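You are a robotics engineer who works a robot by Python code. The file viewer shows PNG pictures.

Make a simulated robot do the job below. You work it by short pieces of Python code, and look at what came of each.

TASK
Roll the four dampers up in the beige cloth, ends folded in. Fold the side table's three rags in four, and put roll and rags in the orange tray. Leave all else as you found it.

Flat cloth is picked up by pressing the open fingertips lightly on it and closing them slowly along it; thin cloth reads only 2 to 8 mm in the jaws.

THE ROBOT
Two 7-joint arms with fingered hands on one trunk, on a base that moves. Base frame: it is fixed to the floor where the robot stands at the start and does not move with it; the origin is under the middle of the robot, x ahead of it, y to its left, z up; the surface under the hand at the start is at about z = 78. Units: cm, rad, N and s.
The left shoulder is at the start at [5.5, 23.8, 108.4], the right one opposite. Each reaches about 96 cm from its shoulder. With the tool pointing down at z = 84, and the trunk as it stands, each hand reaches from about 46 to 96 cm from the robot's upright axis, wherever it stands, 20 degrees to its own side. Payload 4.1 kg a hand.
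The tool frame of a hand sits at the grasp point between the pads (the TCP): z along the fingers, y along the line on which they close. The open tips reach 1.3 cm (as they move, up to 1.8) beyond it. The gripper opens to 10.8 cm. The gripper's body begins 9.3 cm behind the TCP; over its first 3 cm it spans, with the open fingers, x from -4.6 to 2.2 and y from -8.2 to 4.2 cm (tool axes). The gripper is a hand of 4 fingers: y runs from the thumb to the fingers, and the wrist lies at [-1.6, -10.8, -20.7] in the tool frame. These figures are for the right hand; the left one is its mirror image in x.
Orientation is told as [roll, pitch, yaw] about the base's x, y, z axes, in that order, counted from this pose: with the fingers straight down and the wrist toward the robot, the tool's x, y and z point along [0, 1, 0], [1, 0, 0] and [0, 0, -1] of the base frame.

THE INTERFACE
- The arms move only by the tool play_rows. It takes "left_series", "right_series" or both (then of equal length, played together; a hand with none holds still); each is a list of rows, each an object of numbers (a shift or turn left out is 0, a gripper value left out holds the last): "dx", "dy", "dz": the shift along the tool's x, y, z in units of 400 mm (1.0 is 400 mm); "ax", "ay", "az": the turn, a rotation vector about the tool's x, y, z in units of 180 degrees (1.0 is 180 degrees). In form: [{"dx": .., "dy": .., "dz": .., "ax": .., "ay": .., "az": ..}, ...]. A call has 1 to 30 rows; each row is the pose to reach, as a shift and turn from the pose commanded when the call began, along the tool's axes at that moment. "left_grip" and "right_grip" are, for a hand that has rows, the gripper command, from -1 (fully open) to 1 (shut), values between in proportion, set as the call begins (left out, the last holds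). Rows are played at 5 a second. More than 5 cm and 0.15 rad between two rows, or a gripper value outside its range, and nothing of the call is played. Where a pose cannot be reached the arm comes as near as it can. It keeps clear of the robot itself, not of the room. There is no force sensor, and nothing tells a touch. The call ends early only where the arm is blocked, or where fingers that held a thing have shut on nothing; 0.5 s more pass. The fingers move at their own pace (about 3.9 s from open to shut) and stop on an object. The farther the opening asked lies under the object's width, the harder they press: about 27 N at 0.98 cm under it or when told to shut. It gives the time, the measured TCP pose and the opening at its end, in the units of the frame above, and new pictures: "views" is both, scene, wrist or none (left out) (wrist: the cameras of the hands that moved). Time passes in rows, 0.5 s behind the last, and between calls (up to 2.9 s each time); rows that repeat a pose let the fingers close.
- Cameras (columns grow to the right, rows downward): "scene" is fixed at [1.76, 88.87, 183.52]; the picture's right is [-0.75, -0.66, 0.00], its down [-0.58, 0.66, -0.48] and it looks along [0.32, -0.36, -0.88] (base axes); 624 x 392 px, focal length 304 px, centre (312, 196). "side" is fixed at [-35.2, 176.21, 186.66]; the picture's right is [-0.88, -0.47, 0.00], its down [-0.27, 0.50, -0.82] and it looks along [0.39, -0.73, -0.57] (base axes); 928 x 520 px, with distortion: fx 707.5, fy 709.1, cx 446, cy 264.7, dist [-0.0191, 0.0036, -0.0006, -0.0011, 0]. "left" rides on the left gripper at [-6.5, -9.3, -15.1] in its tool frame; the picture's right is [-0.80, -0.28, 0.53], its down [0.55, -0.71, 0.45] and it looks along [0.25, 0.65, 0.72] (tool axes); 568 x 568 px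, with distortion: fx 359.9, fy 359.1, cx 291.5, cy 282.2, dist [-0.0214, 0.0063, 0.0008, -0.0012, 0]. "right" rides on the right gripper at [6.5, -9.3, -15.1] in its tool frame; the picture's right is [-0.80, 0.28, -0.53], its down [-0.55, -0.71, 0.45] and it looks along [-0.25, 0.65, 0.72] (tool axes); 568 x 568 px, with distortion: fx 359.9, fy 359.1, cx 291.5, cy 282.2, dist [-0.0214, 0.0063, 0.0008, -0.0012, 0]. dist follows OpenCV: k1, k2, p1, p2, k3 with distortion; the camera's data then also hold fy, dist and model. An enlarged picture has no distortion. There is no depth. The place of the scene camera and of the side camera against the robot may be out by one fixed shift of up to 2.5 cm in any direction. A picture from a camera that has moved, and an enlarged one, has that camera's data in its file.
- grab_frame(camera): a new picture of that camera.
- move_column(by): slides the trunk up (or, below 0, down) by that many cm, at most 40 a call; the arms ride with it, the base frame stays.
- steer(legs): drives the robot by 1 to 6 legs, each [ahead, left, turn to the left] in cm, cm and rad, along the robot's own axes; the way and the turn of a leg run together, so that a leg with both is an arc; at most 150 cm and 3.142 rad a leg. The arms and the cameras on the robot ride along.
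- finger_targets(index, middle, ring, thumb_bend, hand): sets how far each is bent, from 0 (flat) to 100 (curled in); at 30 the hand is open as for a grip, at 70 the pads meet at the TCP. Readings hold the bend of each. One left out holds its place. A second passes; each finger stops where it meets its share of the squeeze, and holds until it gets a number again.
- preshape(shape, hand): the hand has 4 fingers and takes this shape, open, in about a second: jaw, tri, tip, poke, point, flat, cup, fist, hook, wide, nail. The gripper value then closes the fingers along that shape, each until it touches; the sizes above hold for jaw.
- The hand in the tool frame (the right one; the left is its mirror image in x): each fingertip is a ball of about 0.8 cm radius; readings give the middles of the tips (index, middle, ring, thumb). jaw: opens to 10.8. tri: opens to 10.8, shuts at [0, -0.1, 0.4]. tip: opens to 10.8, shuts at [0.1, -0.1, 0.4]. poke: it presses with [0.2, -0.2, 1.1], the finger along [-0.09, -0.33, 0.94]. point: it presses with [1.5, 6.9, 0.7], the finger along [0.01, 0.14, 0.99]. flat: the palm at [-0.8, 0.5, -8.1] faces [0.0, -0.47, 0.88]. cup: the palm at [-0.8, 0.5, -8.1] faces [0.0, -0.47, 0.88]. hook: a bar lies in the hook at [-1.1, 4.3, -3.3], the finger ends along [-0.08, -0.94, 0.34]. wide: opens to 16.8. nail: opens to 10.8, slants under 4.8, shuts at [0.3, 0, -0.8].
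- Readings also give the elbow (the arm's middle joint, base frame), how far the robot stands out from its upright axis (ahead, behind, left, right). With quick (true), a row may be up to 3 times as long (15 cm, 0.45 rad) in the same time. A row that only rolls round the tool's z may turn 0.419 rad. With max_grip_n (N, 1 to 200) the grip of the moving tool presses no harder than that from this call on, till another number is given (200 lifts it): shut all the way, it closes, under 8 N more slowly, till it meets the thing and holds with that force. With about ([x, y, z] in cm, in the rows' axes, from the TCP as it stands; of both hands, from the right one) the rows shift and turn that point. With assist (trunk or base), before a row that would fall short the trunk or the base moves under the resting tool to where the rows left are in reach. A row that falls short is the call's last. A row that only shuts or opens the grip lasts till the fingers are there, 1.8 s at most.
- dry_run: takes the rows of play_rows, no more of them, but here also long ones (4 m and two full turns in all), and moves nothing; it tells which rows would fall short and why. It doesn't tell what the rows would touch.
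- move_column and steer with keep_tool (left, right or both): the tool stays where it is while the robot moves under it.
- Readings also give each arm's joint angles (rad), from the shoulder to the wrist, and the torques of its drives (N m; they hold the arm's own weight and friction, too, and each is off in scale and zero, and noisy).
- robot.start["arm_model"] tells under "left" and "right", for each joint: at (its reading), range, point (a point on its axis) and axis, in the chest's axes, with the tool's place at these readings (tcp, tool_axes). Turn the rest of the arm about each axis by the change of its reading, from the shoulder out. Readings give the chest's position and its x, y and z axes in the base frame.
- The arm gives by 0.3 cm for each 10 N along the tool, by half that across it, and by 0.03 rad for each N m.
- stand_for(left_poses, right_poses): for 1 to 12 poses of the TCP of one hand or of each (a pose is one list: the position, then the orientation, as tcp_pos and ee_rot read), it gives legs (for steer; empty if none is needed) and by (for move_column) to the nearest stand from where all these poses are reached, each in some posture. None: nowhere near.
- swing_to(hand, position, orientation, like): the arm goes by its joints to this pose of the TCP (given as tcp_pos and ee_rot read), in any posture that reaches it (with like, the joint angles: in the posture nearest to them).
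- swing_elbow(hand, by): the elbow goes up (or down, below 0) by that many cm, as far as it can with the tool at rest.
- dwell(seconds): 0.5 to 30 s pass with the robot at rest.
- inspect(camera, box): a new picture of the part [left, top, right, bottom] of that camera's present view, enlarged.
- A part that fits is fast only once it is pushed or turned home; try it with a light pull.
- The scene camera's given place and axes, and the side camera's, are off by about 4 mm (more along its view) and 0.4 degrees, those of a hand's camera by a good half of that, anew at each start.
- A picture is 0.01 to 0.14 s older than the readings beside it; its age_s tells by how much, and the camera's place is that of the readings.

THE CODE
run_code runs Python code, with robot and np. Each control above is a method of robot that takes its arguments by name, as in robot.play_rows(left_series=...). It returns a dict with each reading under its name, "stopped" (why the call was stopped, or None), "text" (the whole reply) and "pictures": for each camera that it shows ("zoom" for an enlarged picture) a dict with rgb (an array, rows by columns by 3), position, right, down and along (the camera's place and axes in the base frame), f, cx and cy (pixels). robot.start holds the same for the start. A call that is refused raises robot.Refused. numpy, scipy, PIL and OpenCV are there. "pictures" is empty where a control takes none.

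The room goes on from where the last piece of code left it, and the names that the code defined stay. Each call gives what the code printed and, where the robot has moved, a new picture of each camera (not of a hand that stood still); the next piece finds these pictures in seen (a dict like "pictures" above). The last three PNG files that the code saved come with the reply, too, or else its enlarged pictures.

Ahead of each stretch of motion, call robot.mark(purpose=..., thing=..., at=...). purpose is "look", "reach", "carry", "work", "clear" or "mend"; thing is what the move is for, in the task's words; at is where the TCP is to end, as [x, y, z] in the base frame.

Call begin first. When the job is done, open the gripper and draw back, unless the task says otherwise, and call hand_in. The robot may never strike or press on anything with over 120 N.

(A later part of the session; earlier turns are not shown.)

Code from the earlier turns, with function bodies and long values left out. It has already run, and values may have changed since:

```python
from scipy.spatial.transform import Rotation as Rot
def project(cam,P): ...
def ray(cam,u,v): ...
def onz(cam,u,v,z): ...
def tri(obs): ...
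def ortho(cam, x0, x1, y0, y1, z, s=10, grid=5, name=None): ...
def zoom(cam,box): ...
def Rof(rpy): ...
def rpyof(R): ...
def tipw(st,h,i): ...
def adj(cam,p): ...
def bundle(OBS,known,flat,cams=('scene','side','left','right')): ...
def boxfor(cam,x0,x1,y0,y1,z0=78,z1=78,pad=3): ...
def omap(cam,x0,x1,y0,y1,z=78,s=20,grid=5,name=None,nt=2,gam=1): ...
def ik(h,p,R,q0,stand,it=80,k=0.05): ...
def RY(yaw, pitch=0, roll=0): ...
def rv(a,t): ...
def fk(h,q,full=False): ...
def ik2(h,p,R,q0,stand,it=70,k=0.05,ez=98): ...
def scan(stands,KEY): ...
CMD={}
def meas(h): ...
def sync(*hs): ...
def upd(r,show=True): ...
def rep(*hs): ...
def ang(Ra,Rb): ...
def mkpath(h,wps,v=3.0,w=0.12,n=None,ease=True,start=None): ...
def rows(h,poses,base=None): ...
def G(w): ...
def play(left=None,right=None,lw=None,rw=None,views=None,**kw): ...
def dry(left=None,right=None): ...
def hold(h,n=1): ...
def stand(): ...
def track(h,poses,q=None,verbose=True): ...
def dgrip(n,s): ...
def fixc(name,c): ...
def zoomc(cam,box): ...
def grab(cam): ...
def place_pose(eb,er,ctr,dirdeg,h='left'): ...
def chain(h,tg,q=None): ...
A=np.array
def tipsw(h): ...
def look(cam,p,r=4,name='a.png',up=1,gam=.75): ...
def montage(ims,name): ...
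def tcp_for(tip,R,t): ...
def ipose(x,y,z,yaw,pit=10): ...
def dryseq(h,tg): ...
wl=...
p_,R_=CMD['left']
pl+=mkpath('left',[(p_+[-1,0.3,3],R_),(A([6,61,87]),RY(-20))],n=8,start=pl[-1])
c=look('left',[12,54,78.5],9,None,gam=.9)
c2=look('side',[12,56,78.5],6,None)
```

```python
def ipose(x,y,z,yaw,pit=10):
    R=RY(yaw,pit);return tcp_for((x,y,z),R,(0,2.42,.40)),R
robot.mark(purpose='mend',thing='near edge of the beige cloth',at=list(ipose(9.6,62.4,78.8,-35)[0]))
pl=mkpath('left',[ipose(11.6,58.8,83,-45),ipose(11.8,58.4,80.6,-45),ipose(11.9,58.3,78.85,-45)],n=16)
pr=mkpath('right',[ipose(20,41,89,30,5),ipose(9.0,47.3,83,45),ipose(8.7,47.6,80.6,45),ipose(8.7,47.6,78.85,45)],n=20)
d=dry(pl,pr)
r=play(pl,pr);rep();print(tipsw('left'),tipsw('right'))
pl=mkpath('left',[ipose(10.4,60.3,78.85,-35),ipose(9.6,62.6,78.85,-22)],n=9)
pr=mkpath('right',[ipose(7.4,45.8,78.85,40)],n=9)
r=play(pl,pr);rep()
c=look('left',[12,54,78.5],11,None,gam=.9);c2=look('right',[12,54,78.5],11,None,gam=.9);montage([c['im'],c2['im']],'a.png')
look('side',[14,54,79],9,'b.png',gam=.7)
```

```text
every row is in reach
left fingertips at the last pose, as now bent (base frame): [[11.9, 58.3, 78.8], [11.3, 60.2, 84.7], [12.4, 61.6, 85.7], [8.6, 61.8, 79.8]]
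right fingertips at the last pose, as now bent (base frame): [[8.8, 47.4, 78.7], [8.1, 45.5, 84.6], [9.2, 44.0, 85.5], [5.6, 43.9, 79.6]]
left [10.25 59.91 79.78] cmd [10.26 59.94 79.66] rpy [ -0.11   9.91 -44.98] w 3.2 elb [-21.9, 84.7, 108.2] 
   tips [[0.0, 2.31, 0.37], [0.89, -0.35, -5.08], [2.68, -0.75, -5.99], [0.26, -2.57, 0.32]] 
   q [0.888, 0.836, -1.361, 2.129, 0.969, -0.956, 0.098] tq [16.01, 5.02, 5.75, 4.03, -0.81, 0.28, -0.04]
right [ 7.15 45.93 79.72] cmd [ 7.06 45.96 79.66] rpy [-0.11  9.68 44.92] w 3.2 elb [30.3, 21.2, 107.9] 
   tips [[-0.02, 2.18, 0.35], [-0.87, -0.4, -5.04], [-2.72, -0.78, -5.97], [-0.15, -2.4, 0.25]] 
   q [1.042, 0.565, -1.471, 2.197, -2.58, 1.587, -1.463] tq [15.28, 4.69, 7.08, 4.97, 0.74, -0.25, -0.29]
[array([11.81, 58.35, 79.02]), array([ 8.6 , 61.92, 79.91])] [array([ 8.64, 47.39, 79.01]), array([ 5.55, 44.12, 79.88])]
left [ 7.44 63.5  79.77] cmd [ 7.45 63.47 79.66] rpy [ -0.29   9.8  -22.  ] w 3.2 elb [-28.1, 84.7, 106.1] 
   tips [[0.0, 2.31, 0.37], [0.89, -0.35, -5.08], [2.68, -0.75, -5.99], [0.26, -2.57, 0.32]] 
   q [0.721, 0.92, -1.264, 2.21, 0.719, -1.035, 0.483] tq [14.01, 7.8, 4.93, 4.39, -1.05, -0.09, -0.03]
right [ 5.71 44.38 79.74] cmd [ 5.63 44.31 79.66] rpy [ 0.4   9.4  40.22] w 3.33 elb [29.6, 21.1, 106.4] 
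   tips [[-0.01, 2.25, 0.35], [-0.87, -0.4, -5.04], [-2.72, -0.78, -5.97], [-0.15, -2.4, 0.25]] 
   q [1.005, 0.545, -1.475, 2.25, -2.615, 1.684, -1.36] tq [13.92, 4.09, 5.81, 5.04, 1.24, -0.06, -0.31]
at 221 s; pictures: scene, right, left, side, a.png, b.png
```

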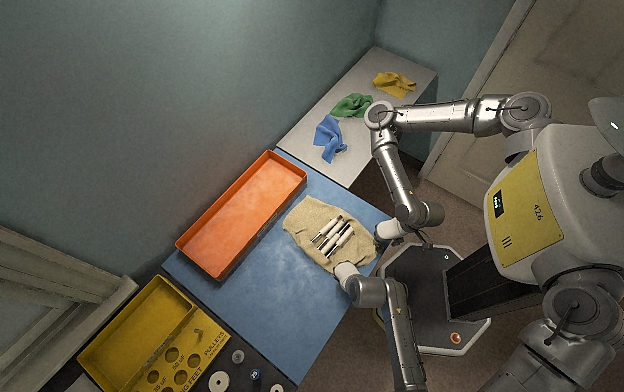

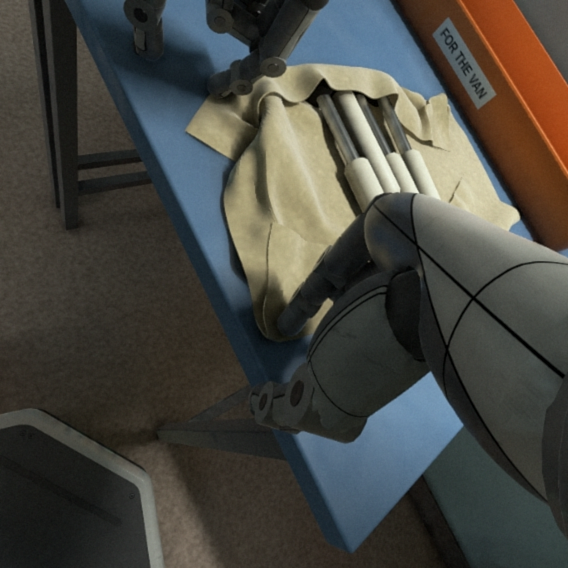

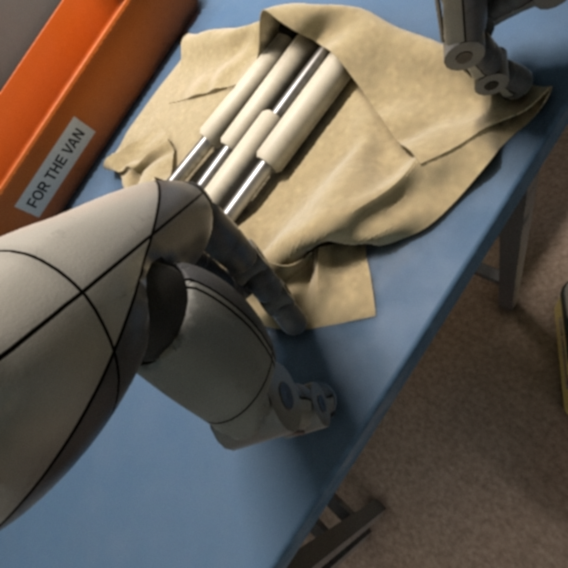

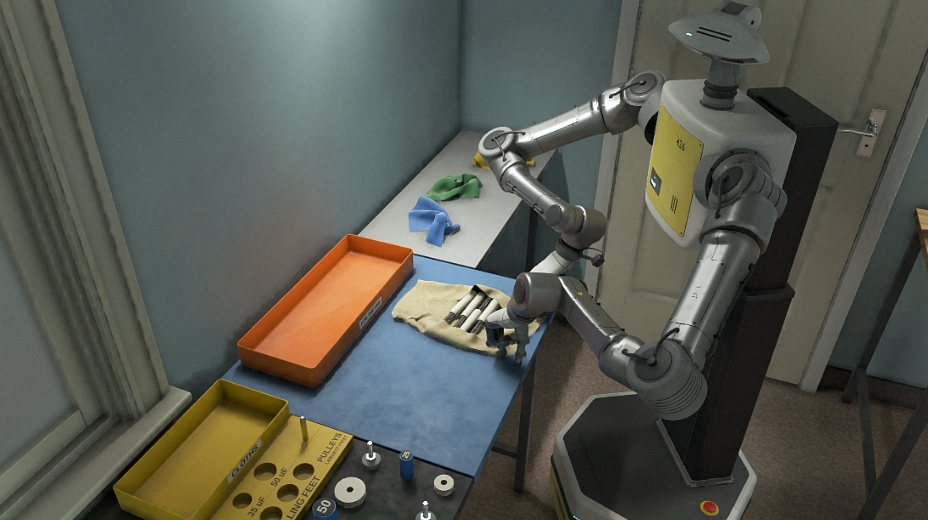

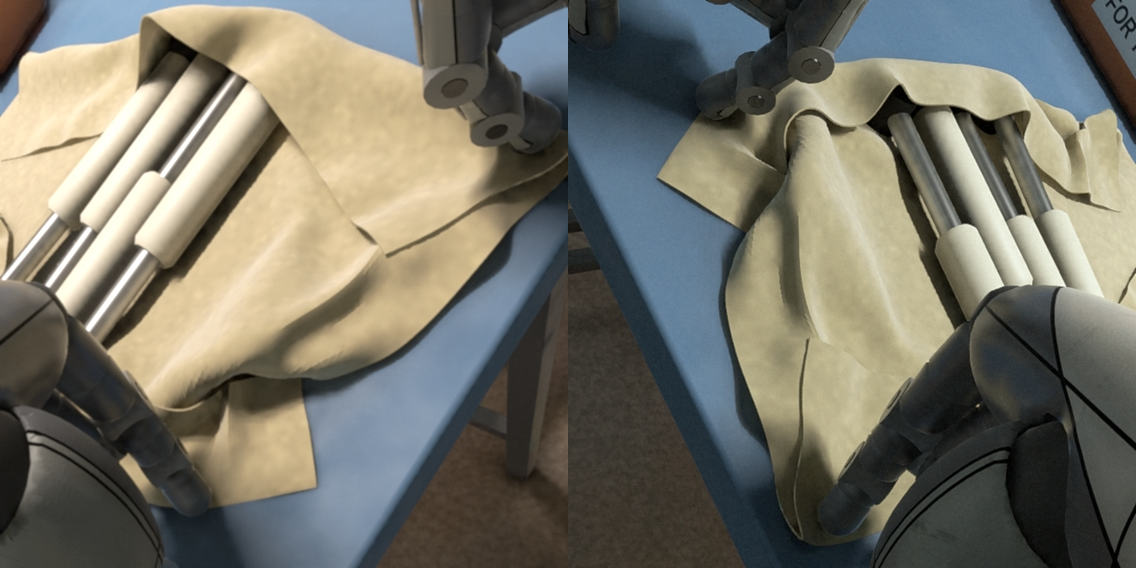

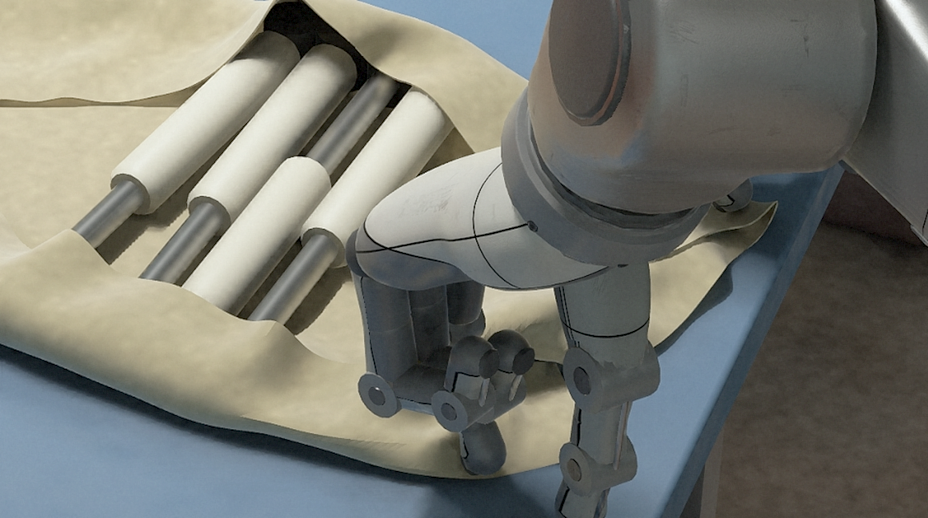

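```python
c=look('left',[10,55,78.5],12,None,gam=.9);c2=look('right',[11,56,78.5],11,None,gam=.9)
ortho(c,2,24,40,67,78.2,36,2,'a.png');ortho(c2,2,24,40,67,78.2,36,2,'b.png')
```

```text
at 221 s; pictures: a.png, b.png
```

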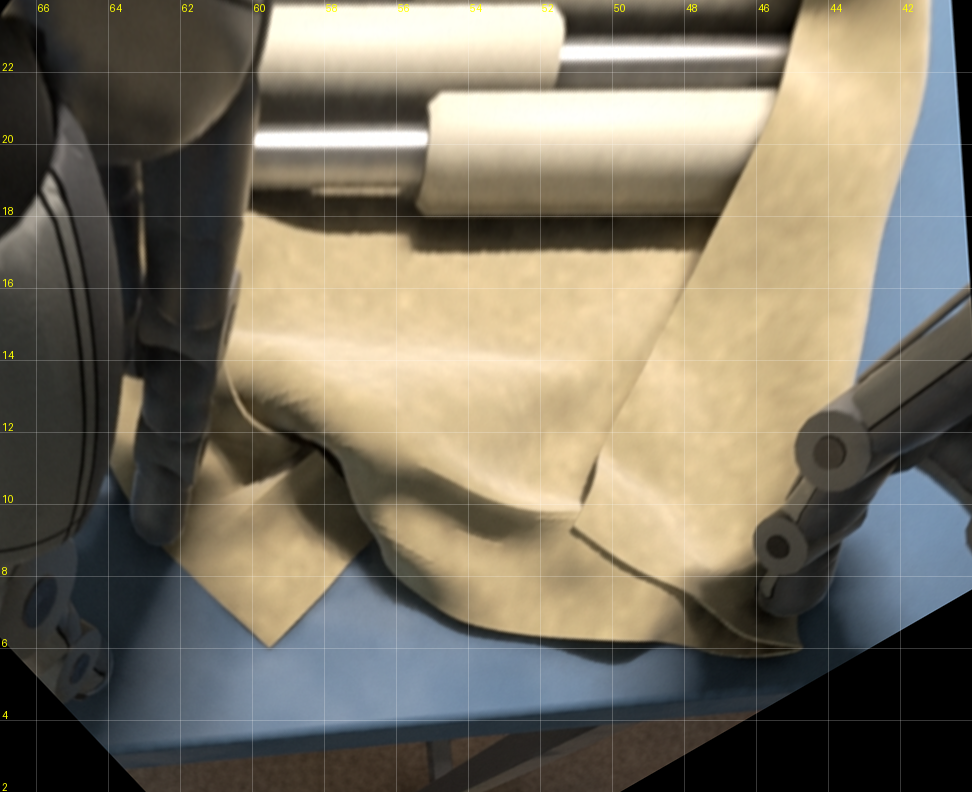

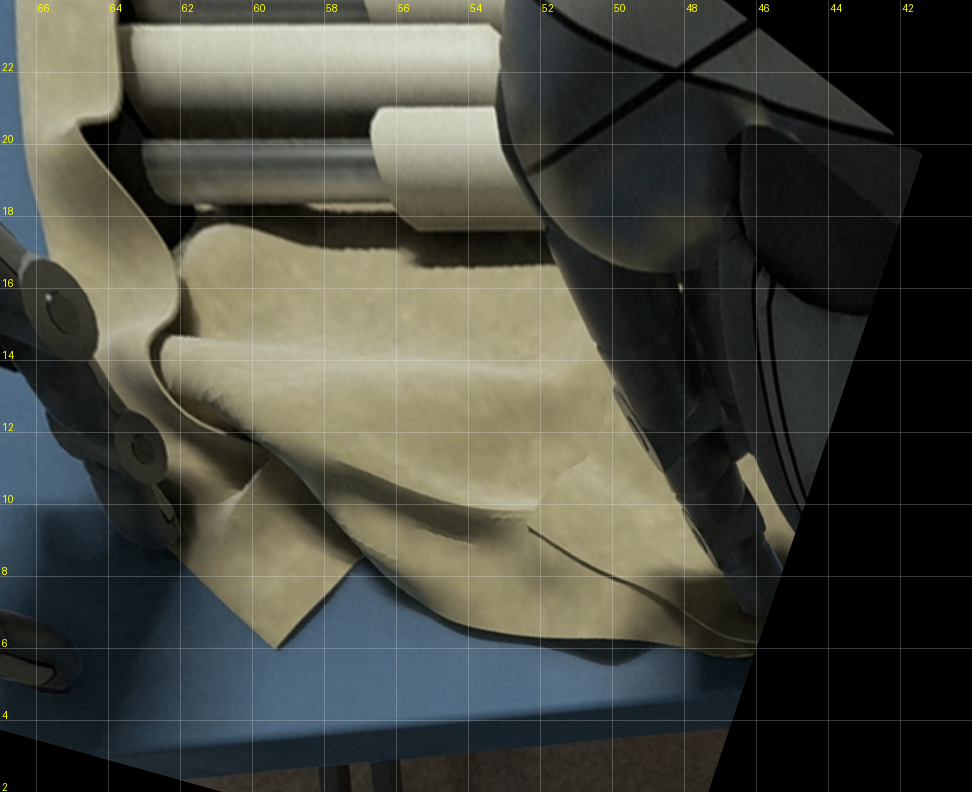

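```python
look('left',[8.5,59,78.5],4,'a.png',2,gam=.9);look('right',[10,60,78.5],5,'b.png',2,gam=.7);look('side',[12,61,78.5],4,'c.png',gam=.7)
```

```text
at 221 s; pictures: a.png, b.png, c.png
```

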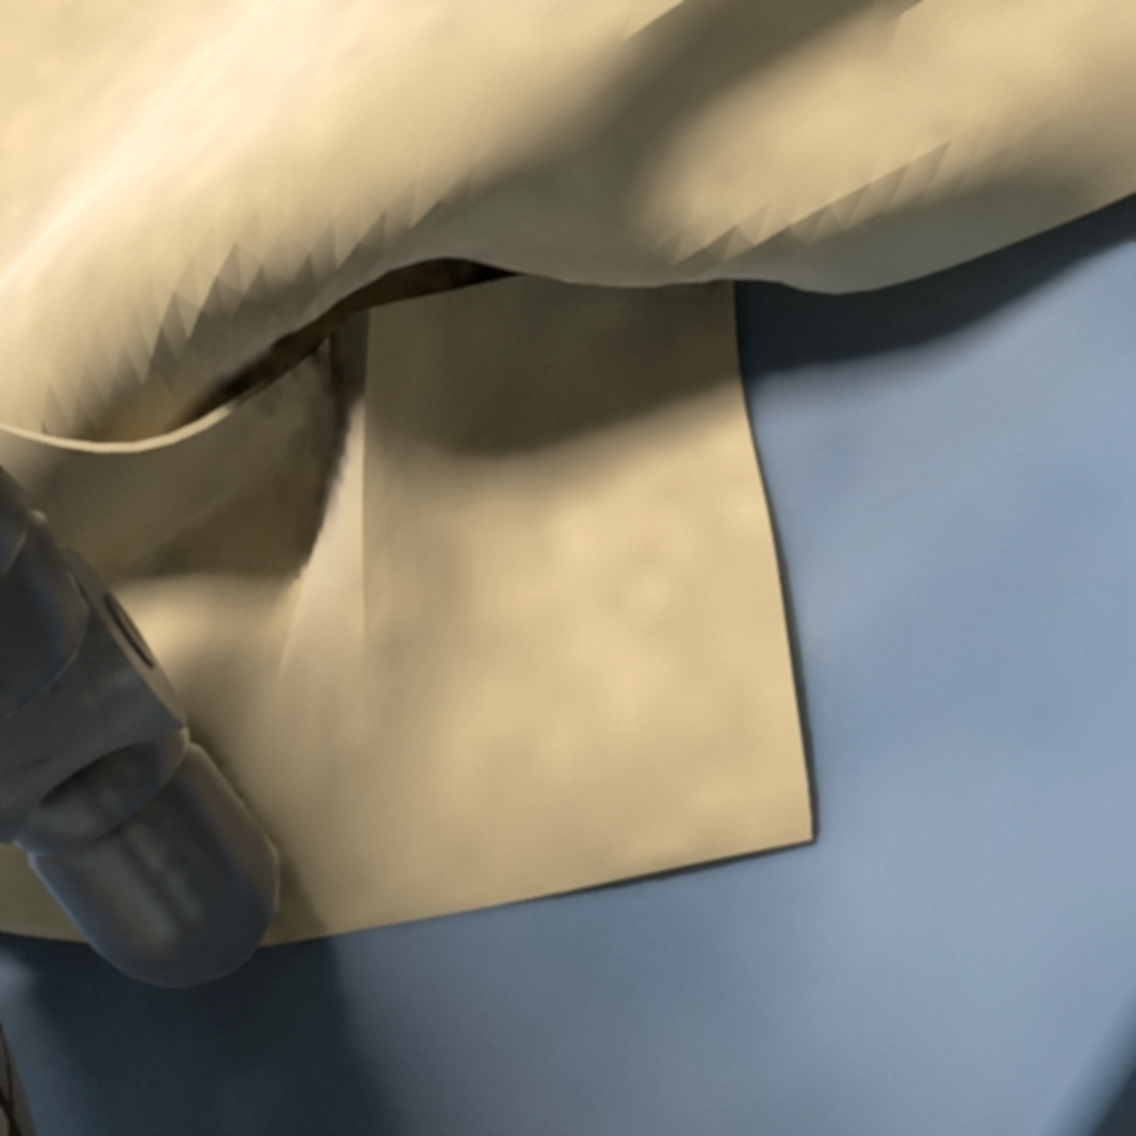

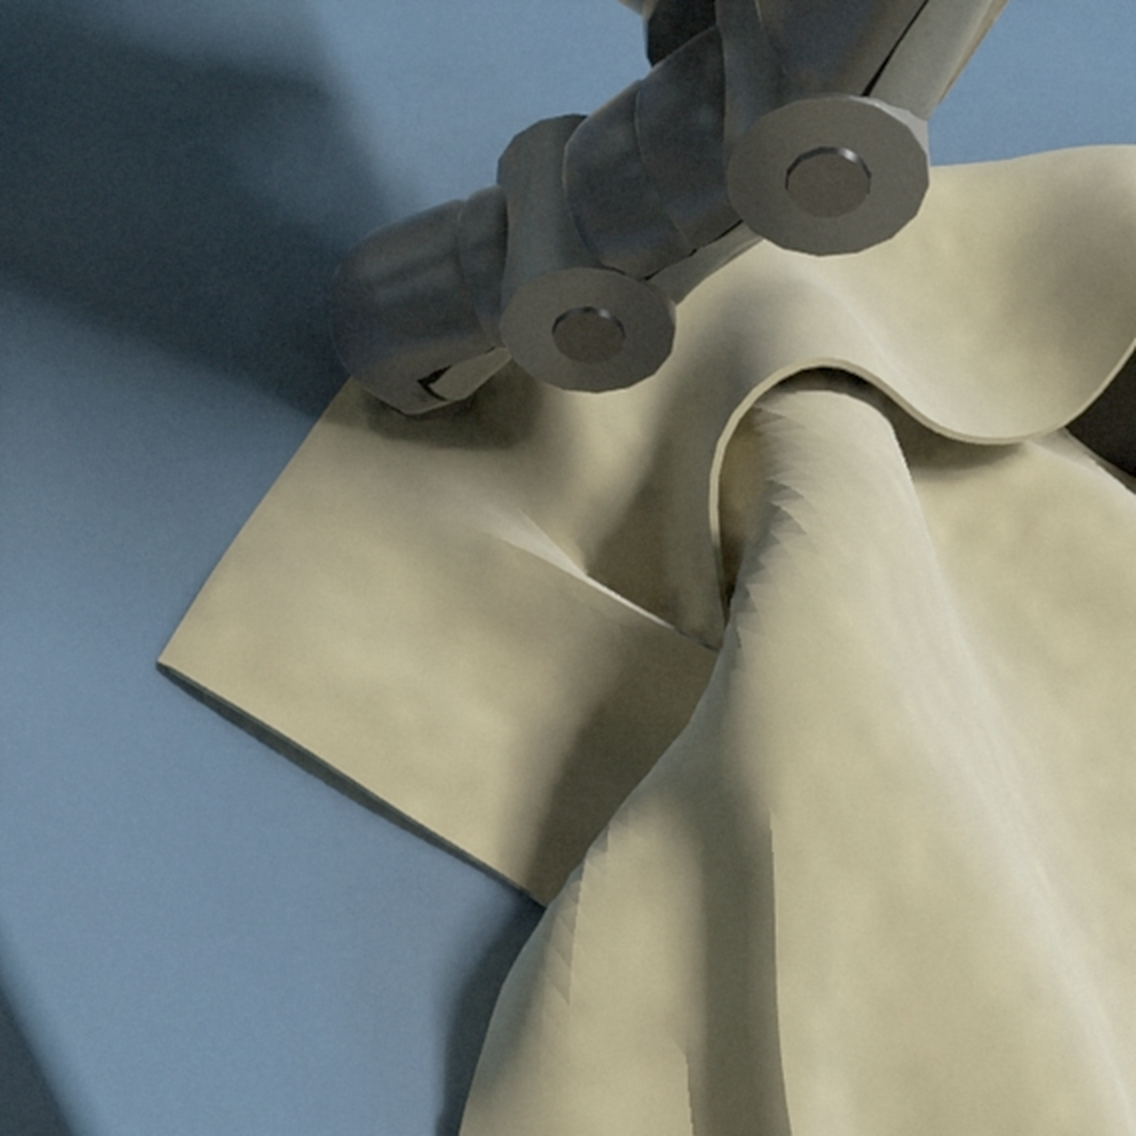

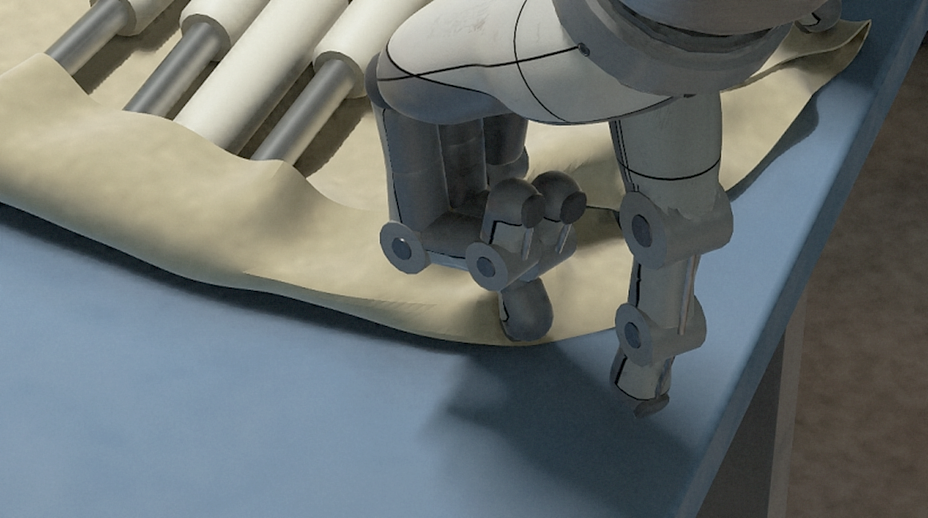

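```python
print(CMD['left'][0], CMD['right'][0])
rep('left'); rep('right')
print(tipsw('left')); print(tipsw('right'))
omap('scene',-2,48,35,72,78.5,20,5,'m1.png')
omap('side',-2,48,35,72,78.5,20,5,'m2.png')
```

```text
[ 7.45 63.47 79.66] [ 5.63 44.31 79.66]
left [ 7.44 63.5  79.77] cmd [ 7.45 63.47 79.66] rpy [ -0.29   9.8  -22.  ] w 3.2 elb [-28.1, 84.7, 106.1] 
   tips [[0.0, 2.31, 0.37], [0.89, -0.35, -5.08], [2.68, -0.75, -5.99], [0.26, -2.57, 0.32]] 
   q [0.721, 0.92, -1.264, 2.21, 0.719, -1.035, 0.483] tq [14.01, 7.8, 4.93, 4.39, -1.05, -0.09, -0.03]
right [ 5.71 44.38 79.74] cmd [ 5.63 44.31 79.66] rpy [ 0.4   9.4  40.22] w 3.33 elb [29.6, 21.1, 106.4] 
   tips [[-0.01, 2.25, 0.35], [-0.87, -0.4, -5.04], [-2.72, -0.78, -5.97], [-0.15, -2.4, 0.25]] 
   q [1.005, 0.545, -1.475, 2.25, -2.615, 1.684, -1.36] tq [13.92, 4.09, 5.81, 5.04, 1.24, -0.06, -0.31]
[array([ 9.49, 62.67, 79.01]), array([ 5.14, 64.71, 79.89])]
[array([ 7.37, 45.77, 79.03]), array([ 3.97, 42.71, 79.88])]
at 221 s; pictures: m1.png, m2.png
```

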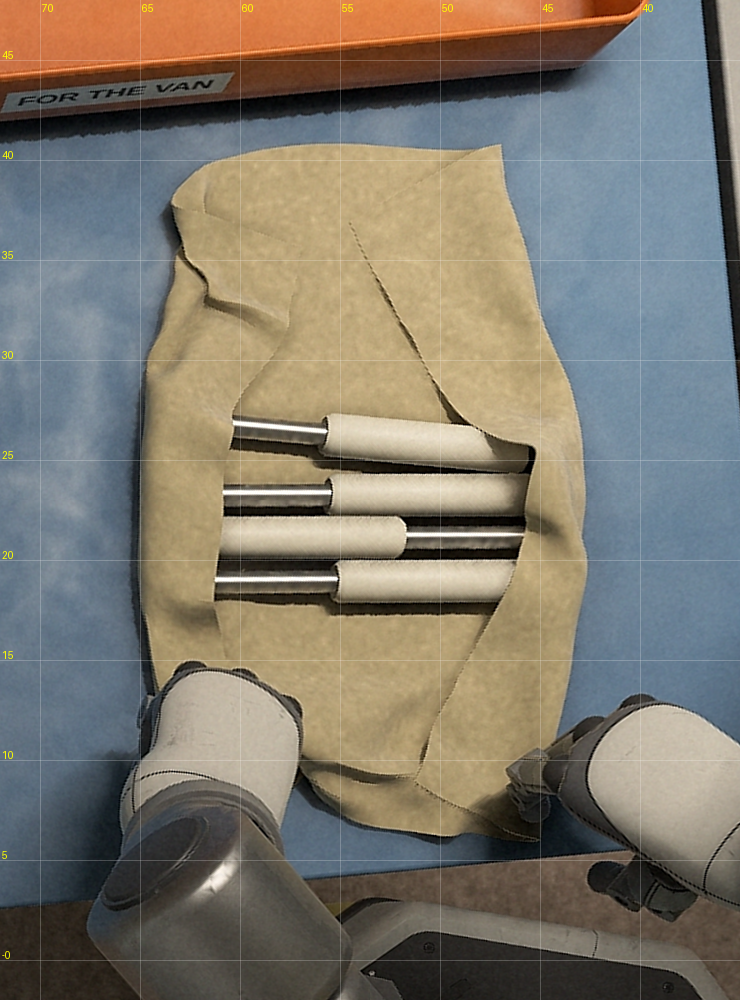

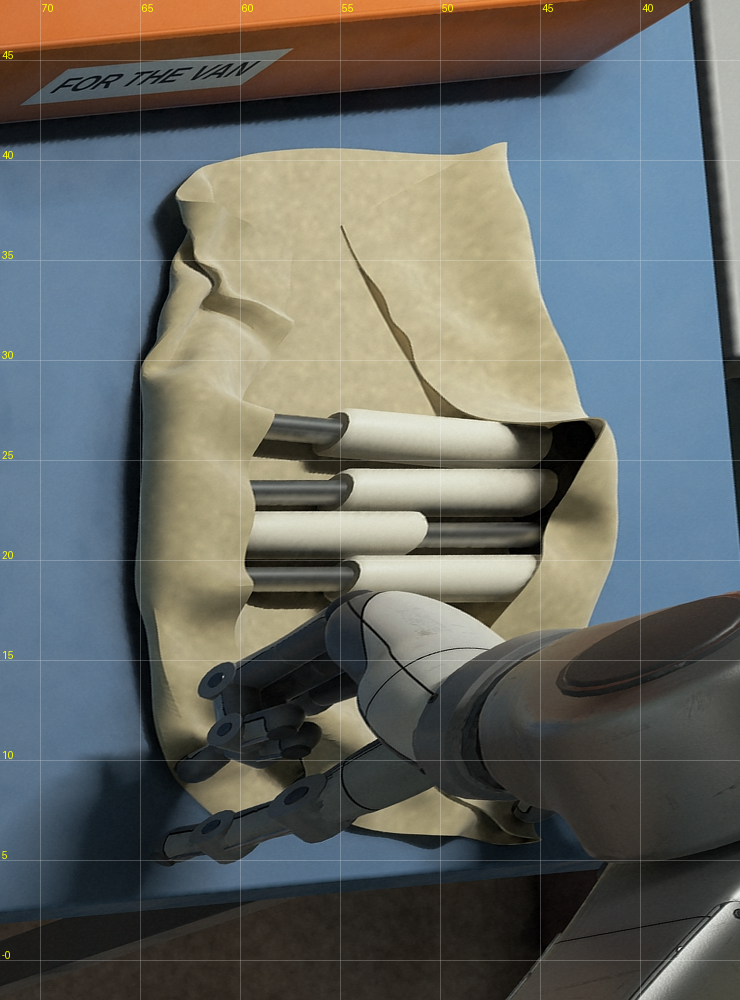

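```python
c=look('left',(9,58,78.5),8,'a.png')
c2=look('right',(9,52,78.5),9,'b.png')
ortho(c,2,20,48,68,78.3,40,2,'c.png')
```

```text
at 221 s; pictures: a.png, b.png, c.png
```

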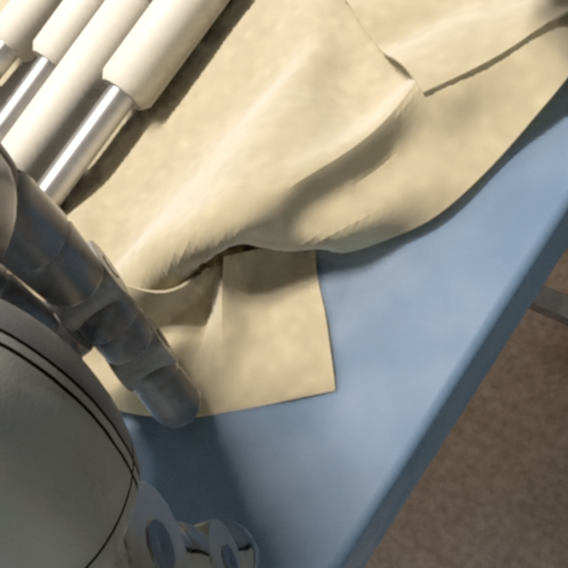

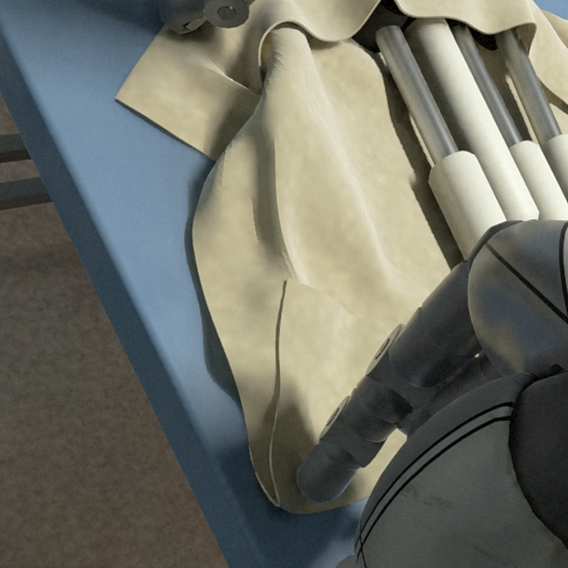

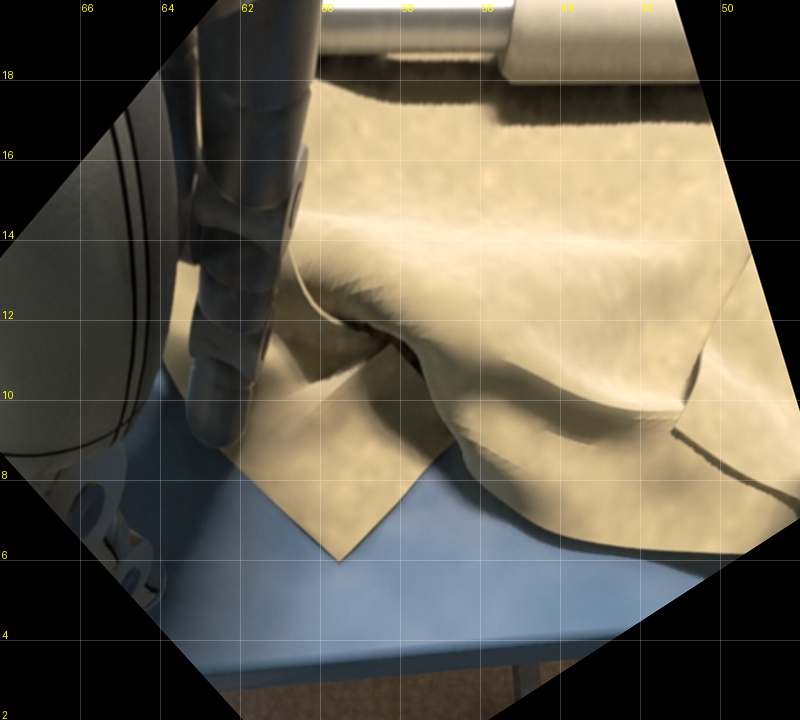

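```python
robot.mark(purpose='mend',thing='beige cloth: pull the pleat out of the near flap',at=list(ipose(6.3,63.0,78.85,-22)[0]))
p=mkpath('left',[ipose(9.4,62.3,80.3,-22),ipose(7.7,59.9,80.3,-22),ipose(7.6,59.7,78.85,-22)],v=1.2)
p+=[p[-1]]
p+=mkpath('left',[ipose(6.7,61.2,78.85,-22),ipose(6.1,63.0,78.85,-22)],v=.7,start=p[-1])
r=play(left=p)
rep('left');print(tipsw('left'))
c=look('left',(9,58,78.5),9,'a.png')
c2=look('right',(9,54,78.5),10,'b.png')
ortho(c,2,20,46,68,78.3,40,2,'c.png')
```

```text
left [ 3.96 63.82 79.85] cmd [ 3.95 63.87 79.66] rpy [ -0.11   9.8  -22.  ] w 3.2 elb [-31.4, 85.1, 106.6] 
   tips [[-0.01, 2.41, 0.36], [0.89, -0.35, -5.08], [2.68, -0.75, -5.99], [0.26, -2.57, 0.32]] 
   q [0.663, 0.99, -1.26, 2.286, 0.677, -1.026, 0.489] tq [12.46, 7.63, 5.08, 4.36, -1.33, -0.05, -0.04]
[array([ 6.1 , 62.94, 79.09]), array([ 1.66, 65.03, 79.97])]
at 224 s; pictures: scene, left, side, a.png, b.png, c.png
```

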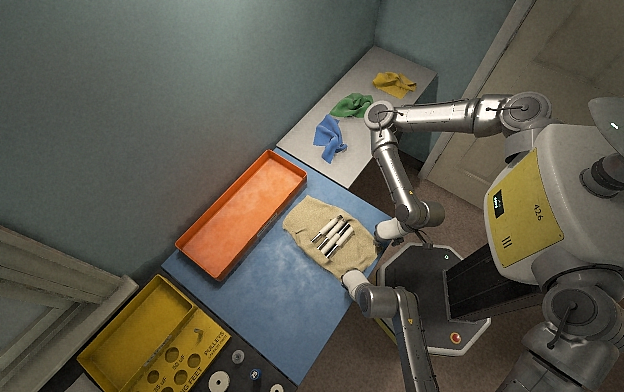

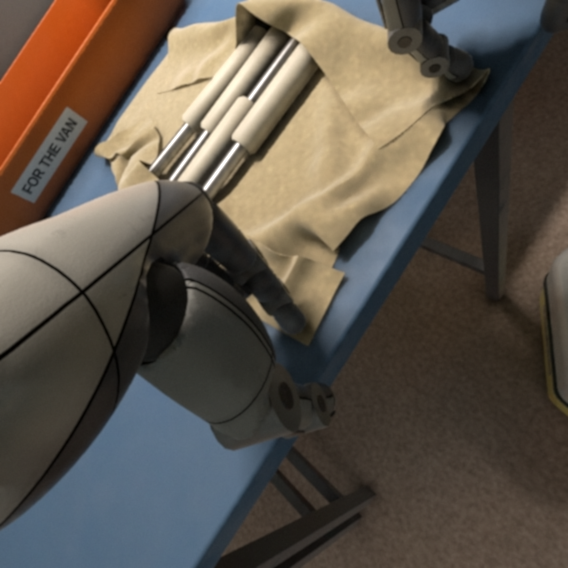

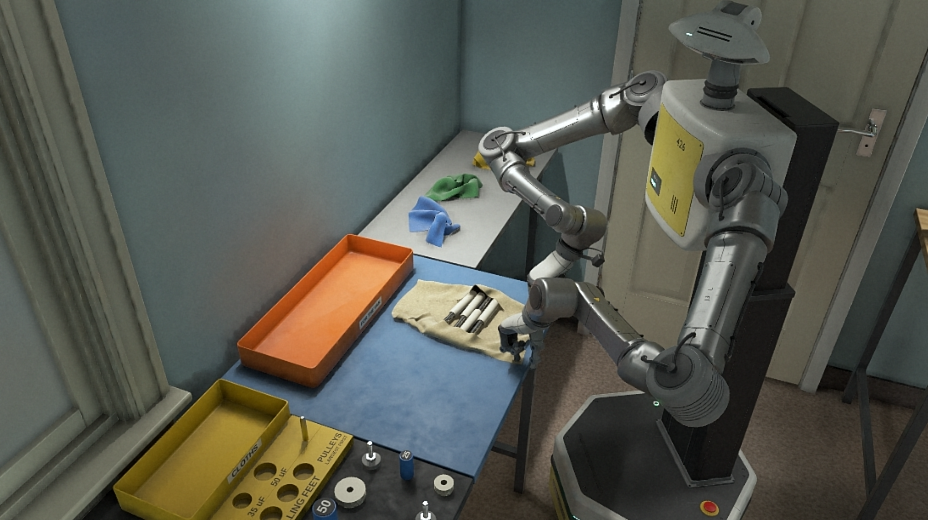

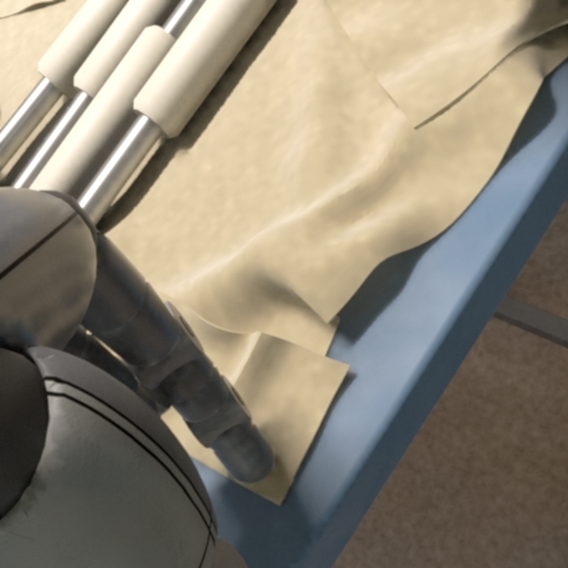

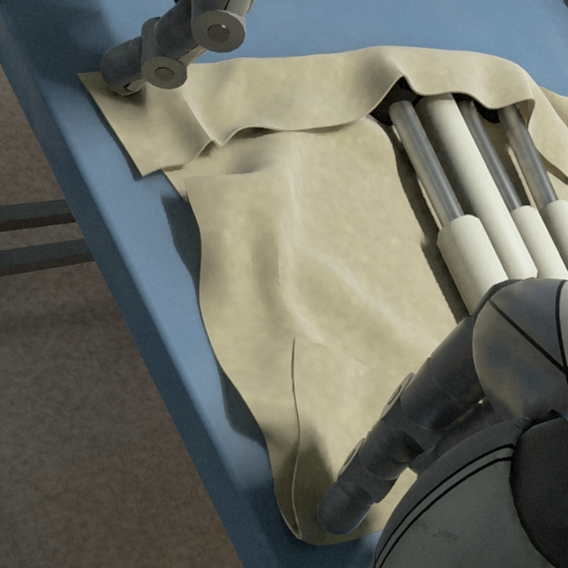

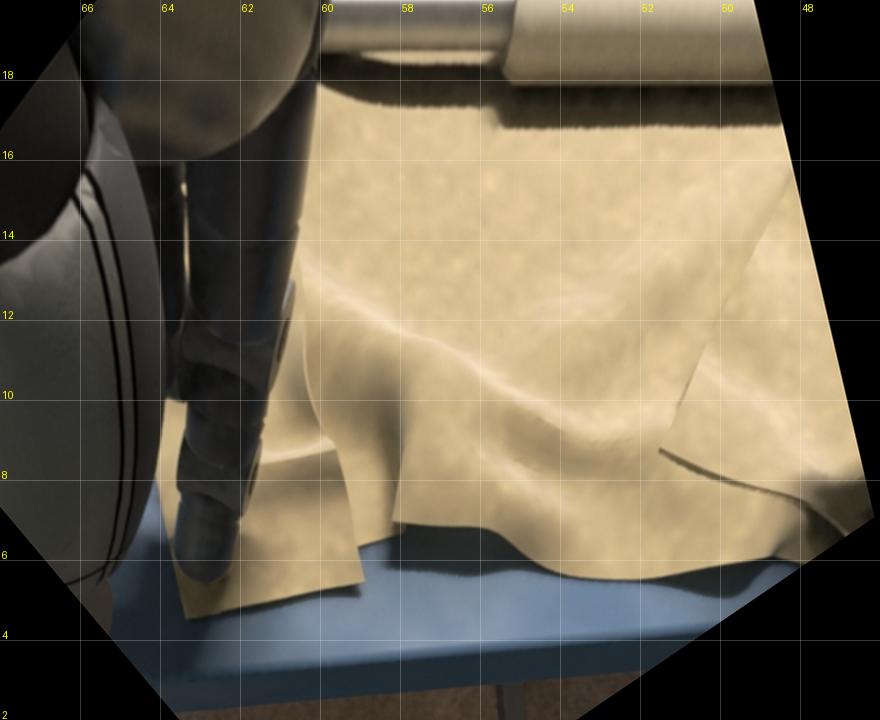

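```python
def RW(yaw,p,pit=0): return Rot.from_euler('y',p,degrees=True).as_matrix()@RY(yaw,pit)
def dry2(L,R):
    r=robot.dry_run(left_series=rows('left',L),right_series=rows('right',R))
    return r['text'].split('\nleft fingertips')[0][:420]
for yl,yr,pe in [(-10,25,30),(-15,30,30),(-22,30,30),(-22,40,30),(-22,40,0),(-30,40,30),(-30,50,30)]:
    def seq(y,yaw):
        return [(A([x,y,z]),RW(yaw,p*pe)) for x,z,p in [(7.8,80.3,0),(8.8,78.9,0),(10.5,82.5,.1),(14,85.3,.3),(18,86,.55),(22,84.3,.8),(24.5,81.8,1),(28,83,1)]]
    print(yl,yr,pe,dry2(seq(61.8,yl),seq(46.6,yr)),'\n')
```

```text
-10 25 30 every row is in reach 

-15 30 30 every row is in reach 

-22 30 30 every row is in reach 

-22 40 30 every row is in reach 

-22 40 0 every row is in reach 

-30 40 30 every row is in reach 

-30 50 30 every row is in reach
at 224 s; pictures: scene, side
```

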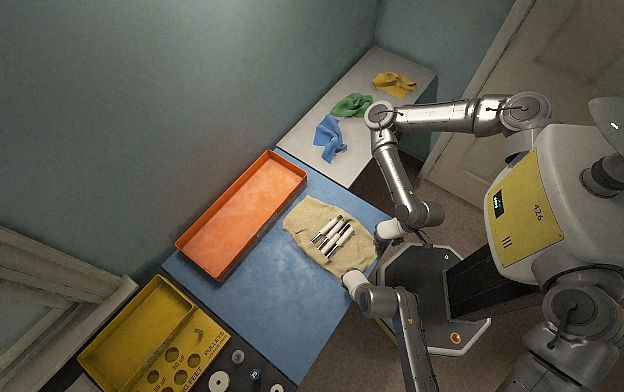

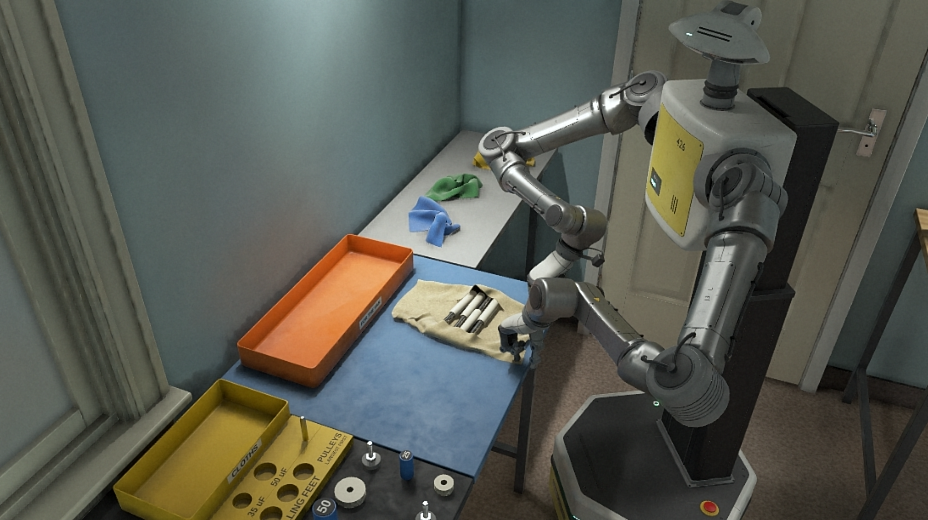

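```python
for yl,yr,y1,y2 in [(0,0,61.8,46.6),(0,10,61.8,46.6),(-5,15,61.8,46.6),(-10,20,61.8,46.6),(-10,25,61,47.5),(-15,25,60.5,47.5)]:
    pe=35
    def seq(y,yaw):
        return [(A([x,y,z]),RW(yaw,p*pe)) for x,z,p in [(7.8,80.3,0),(8.8,78.9,0),(10.5,82.5,.1),(14,85.3,.3),(18,86,.55),(22,84.3,.8),(24.5,81.8,1),(28,83,1)]]
    print(yl,yr,dry2(seq(y1,yl),seq(y2,yr)),'\n')
c=look('left',(8,47,78.5),5,'a.png')
ortho(c,2,16,40,54,78.2,50,2,'c.png')
c=look('scene',(8,47,78.5),5,None)
ortho(c,2,16,40,54,78.2,50,2,'b.png')
```

```text
0 0 every row is in reach 

0 10 every row is in reach 

-5 15 every row is in reach 

-10 20 every row is in reach 

-10 25 every row is in reach 

-15 25 every row is in reach
at 224 s; pictures: scene, side, a.png, c.png, b.png
```

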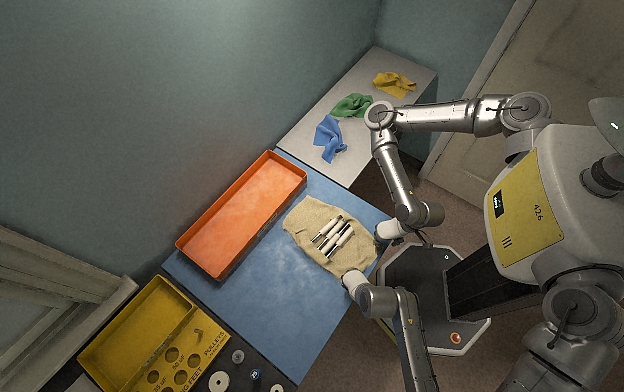

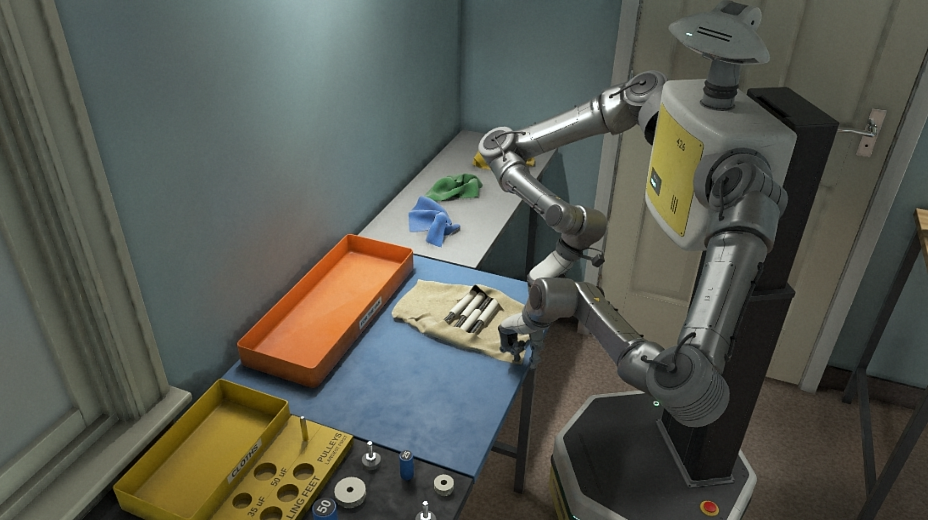

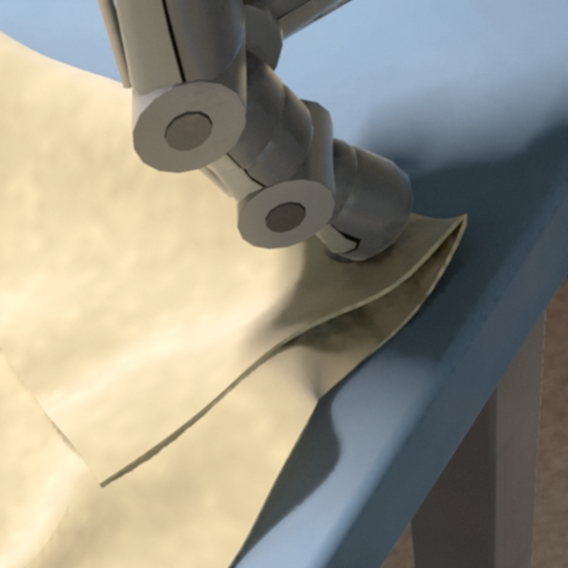

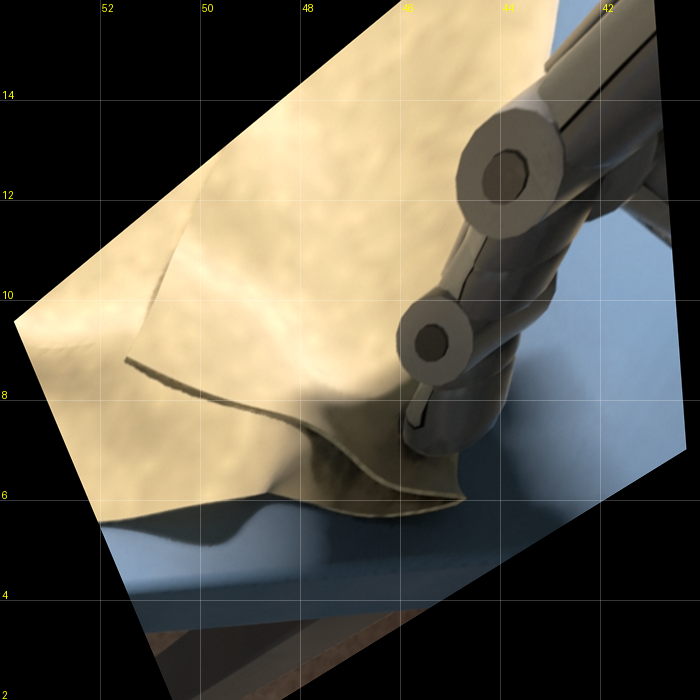

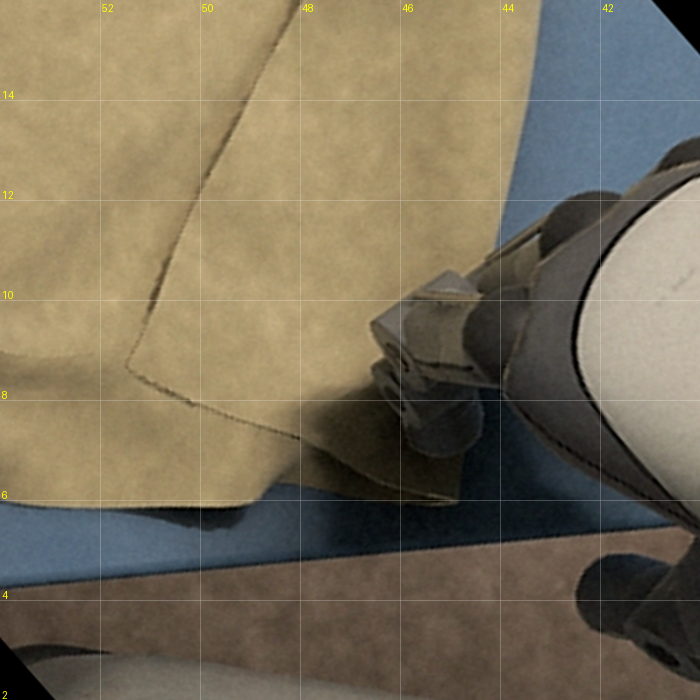

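```python
RL=RY(-15,0);RR=RY(28,-0.7)
pl=A([7.85,61.8,78.9]);pr=A([8.9,46.7,78.9])
robot.mark(purpose='reach',thing='beige cloth: both corners of the near flap',at=list(pl))
up=A([0,0,1.])
L=mkpath('left',[(CMD['left'][0]+1.3*up+A([.2,0,0]),CMD['left'][1]),(pl+2*up-A([.2,0,0]),RL),(pl,RL)],n=10)
Rr=mkpath('right',[(CMD['right'][0]+1.3*up+A([.2,0,0]),CMD['right'][1]),(pr+2*up-A([.2,0,0]),RR),(pr,RR)],n=10)
r=play(L,Rr,lw=3.1,rw=3.1)
rep('left');rep('right');print(tipsw('left'),tipsw('right'))
c=look('left',(8,61.5,78.5),5,'a.png')
c=look('right',(9,47,78.5),5,'b.png')
```

```text
left [ 7.88 61.8  79.4 ] cmd [ 7.85 61.8  78.9 ] rpy [  0.11  -0.23 -14.9 ] w 3.2 elb [-32.1, 82.5, 102.0] 
   tips [[0.03, 2.29, 0.44], [0.89, -0.35, -5.08], [2.68, -0.75, -5.99], [0.11, -2.38, 0.3]] 
   q [0.541, 0.894, -1.196, 2.232, 0.438, -0.956, 0.618] tq [10.6, 6.13, 2.43, 3.14, -0.23, -0.33, -0.04]
right [ 8.87 46.64 79.35] cmd [ 8.9 46.7 78.9] rpy [ 0.29 -0.57 28.19] w 3.2 elb [29.2, 27.5, 110.6] 
   tips [[-0.06, 2.3, 0.37], [-0.88, -0.39, -4.98], [-2.72, -0.78, -5.97], [-0.13, -2.32, 0.27]] 
   q [1.182, 0.44, -1.669, 2.173, -2.655, 1.768, -0.984] tq [13.97, 5.07, 4.48, 2.52, 0.69, -0.47, -0.45]
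[array([10.1 , 61.24, 78.97]), array([ 5.61, 62.52, 79.09])] [array([10.93, 47.68, 79.  ]), array([ 6.89, 45.43, 79.06])]
at 226 s; pictures: scene, right, left, side, a.png, b.png
```

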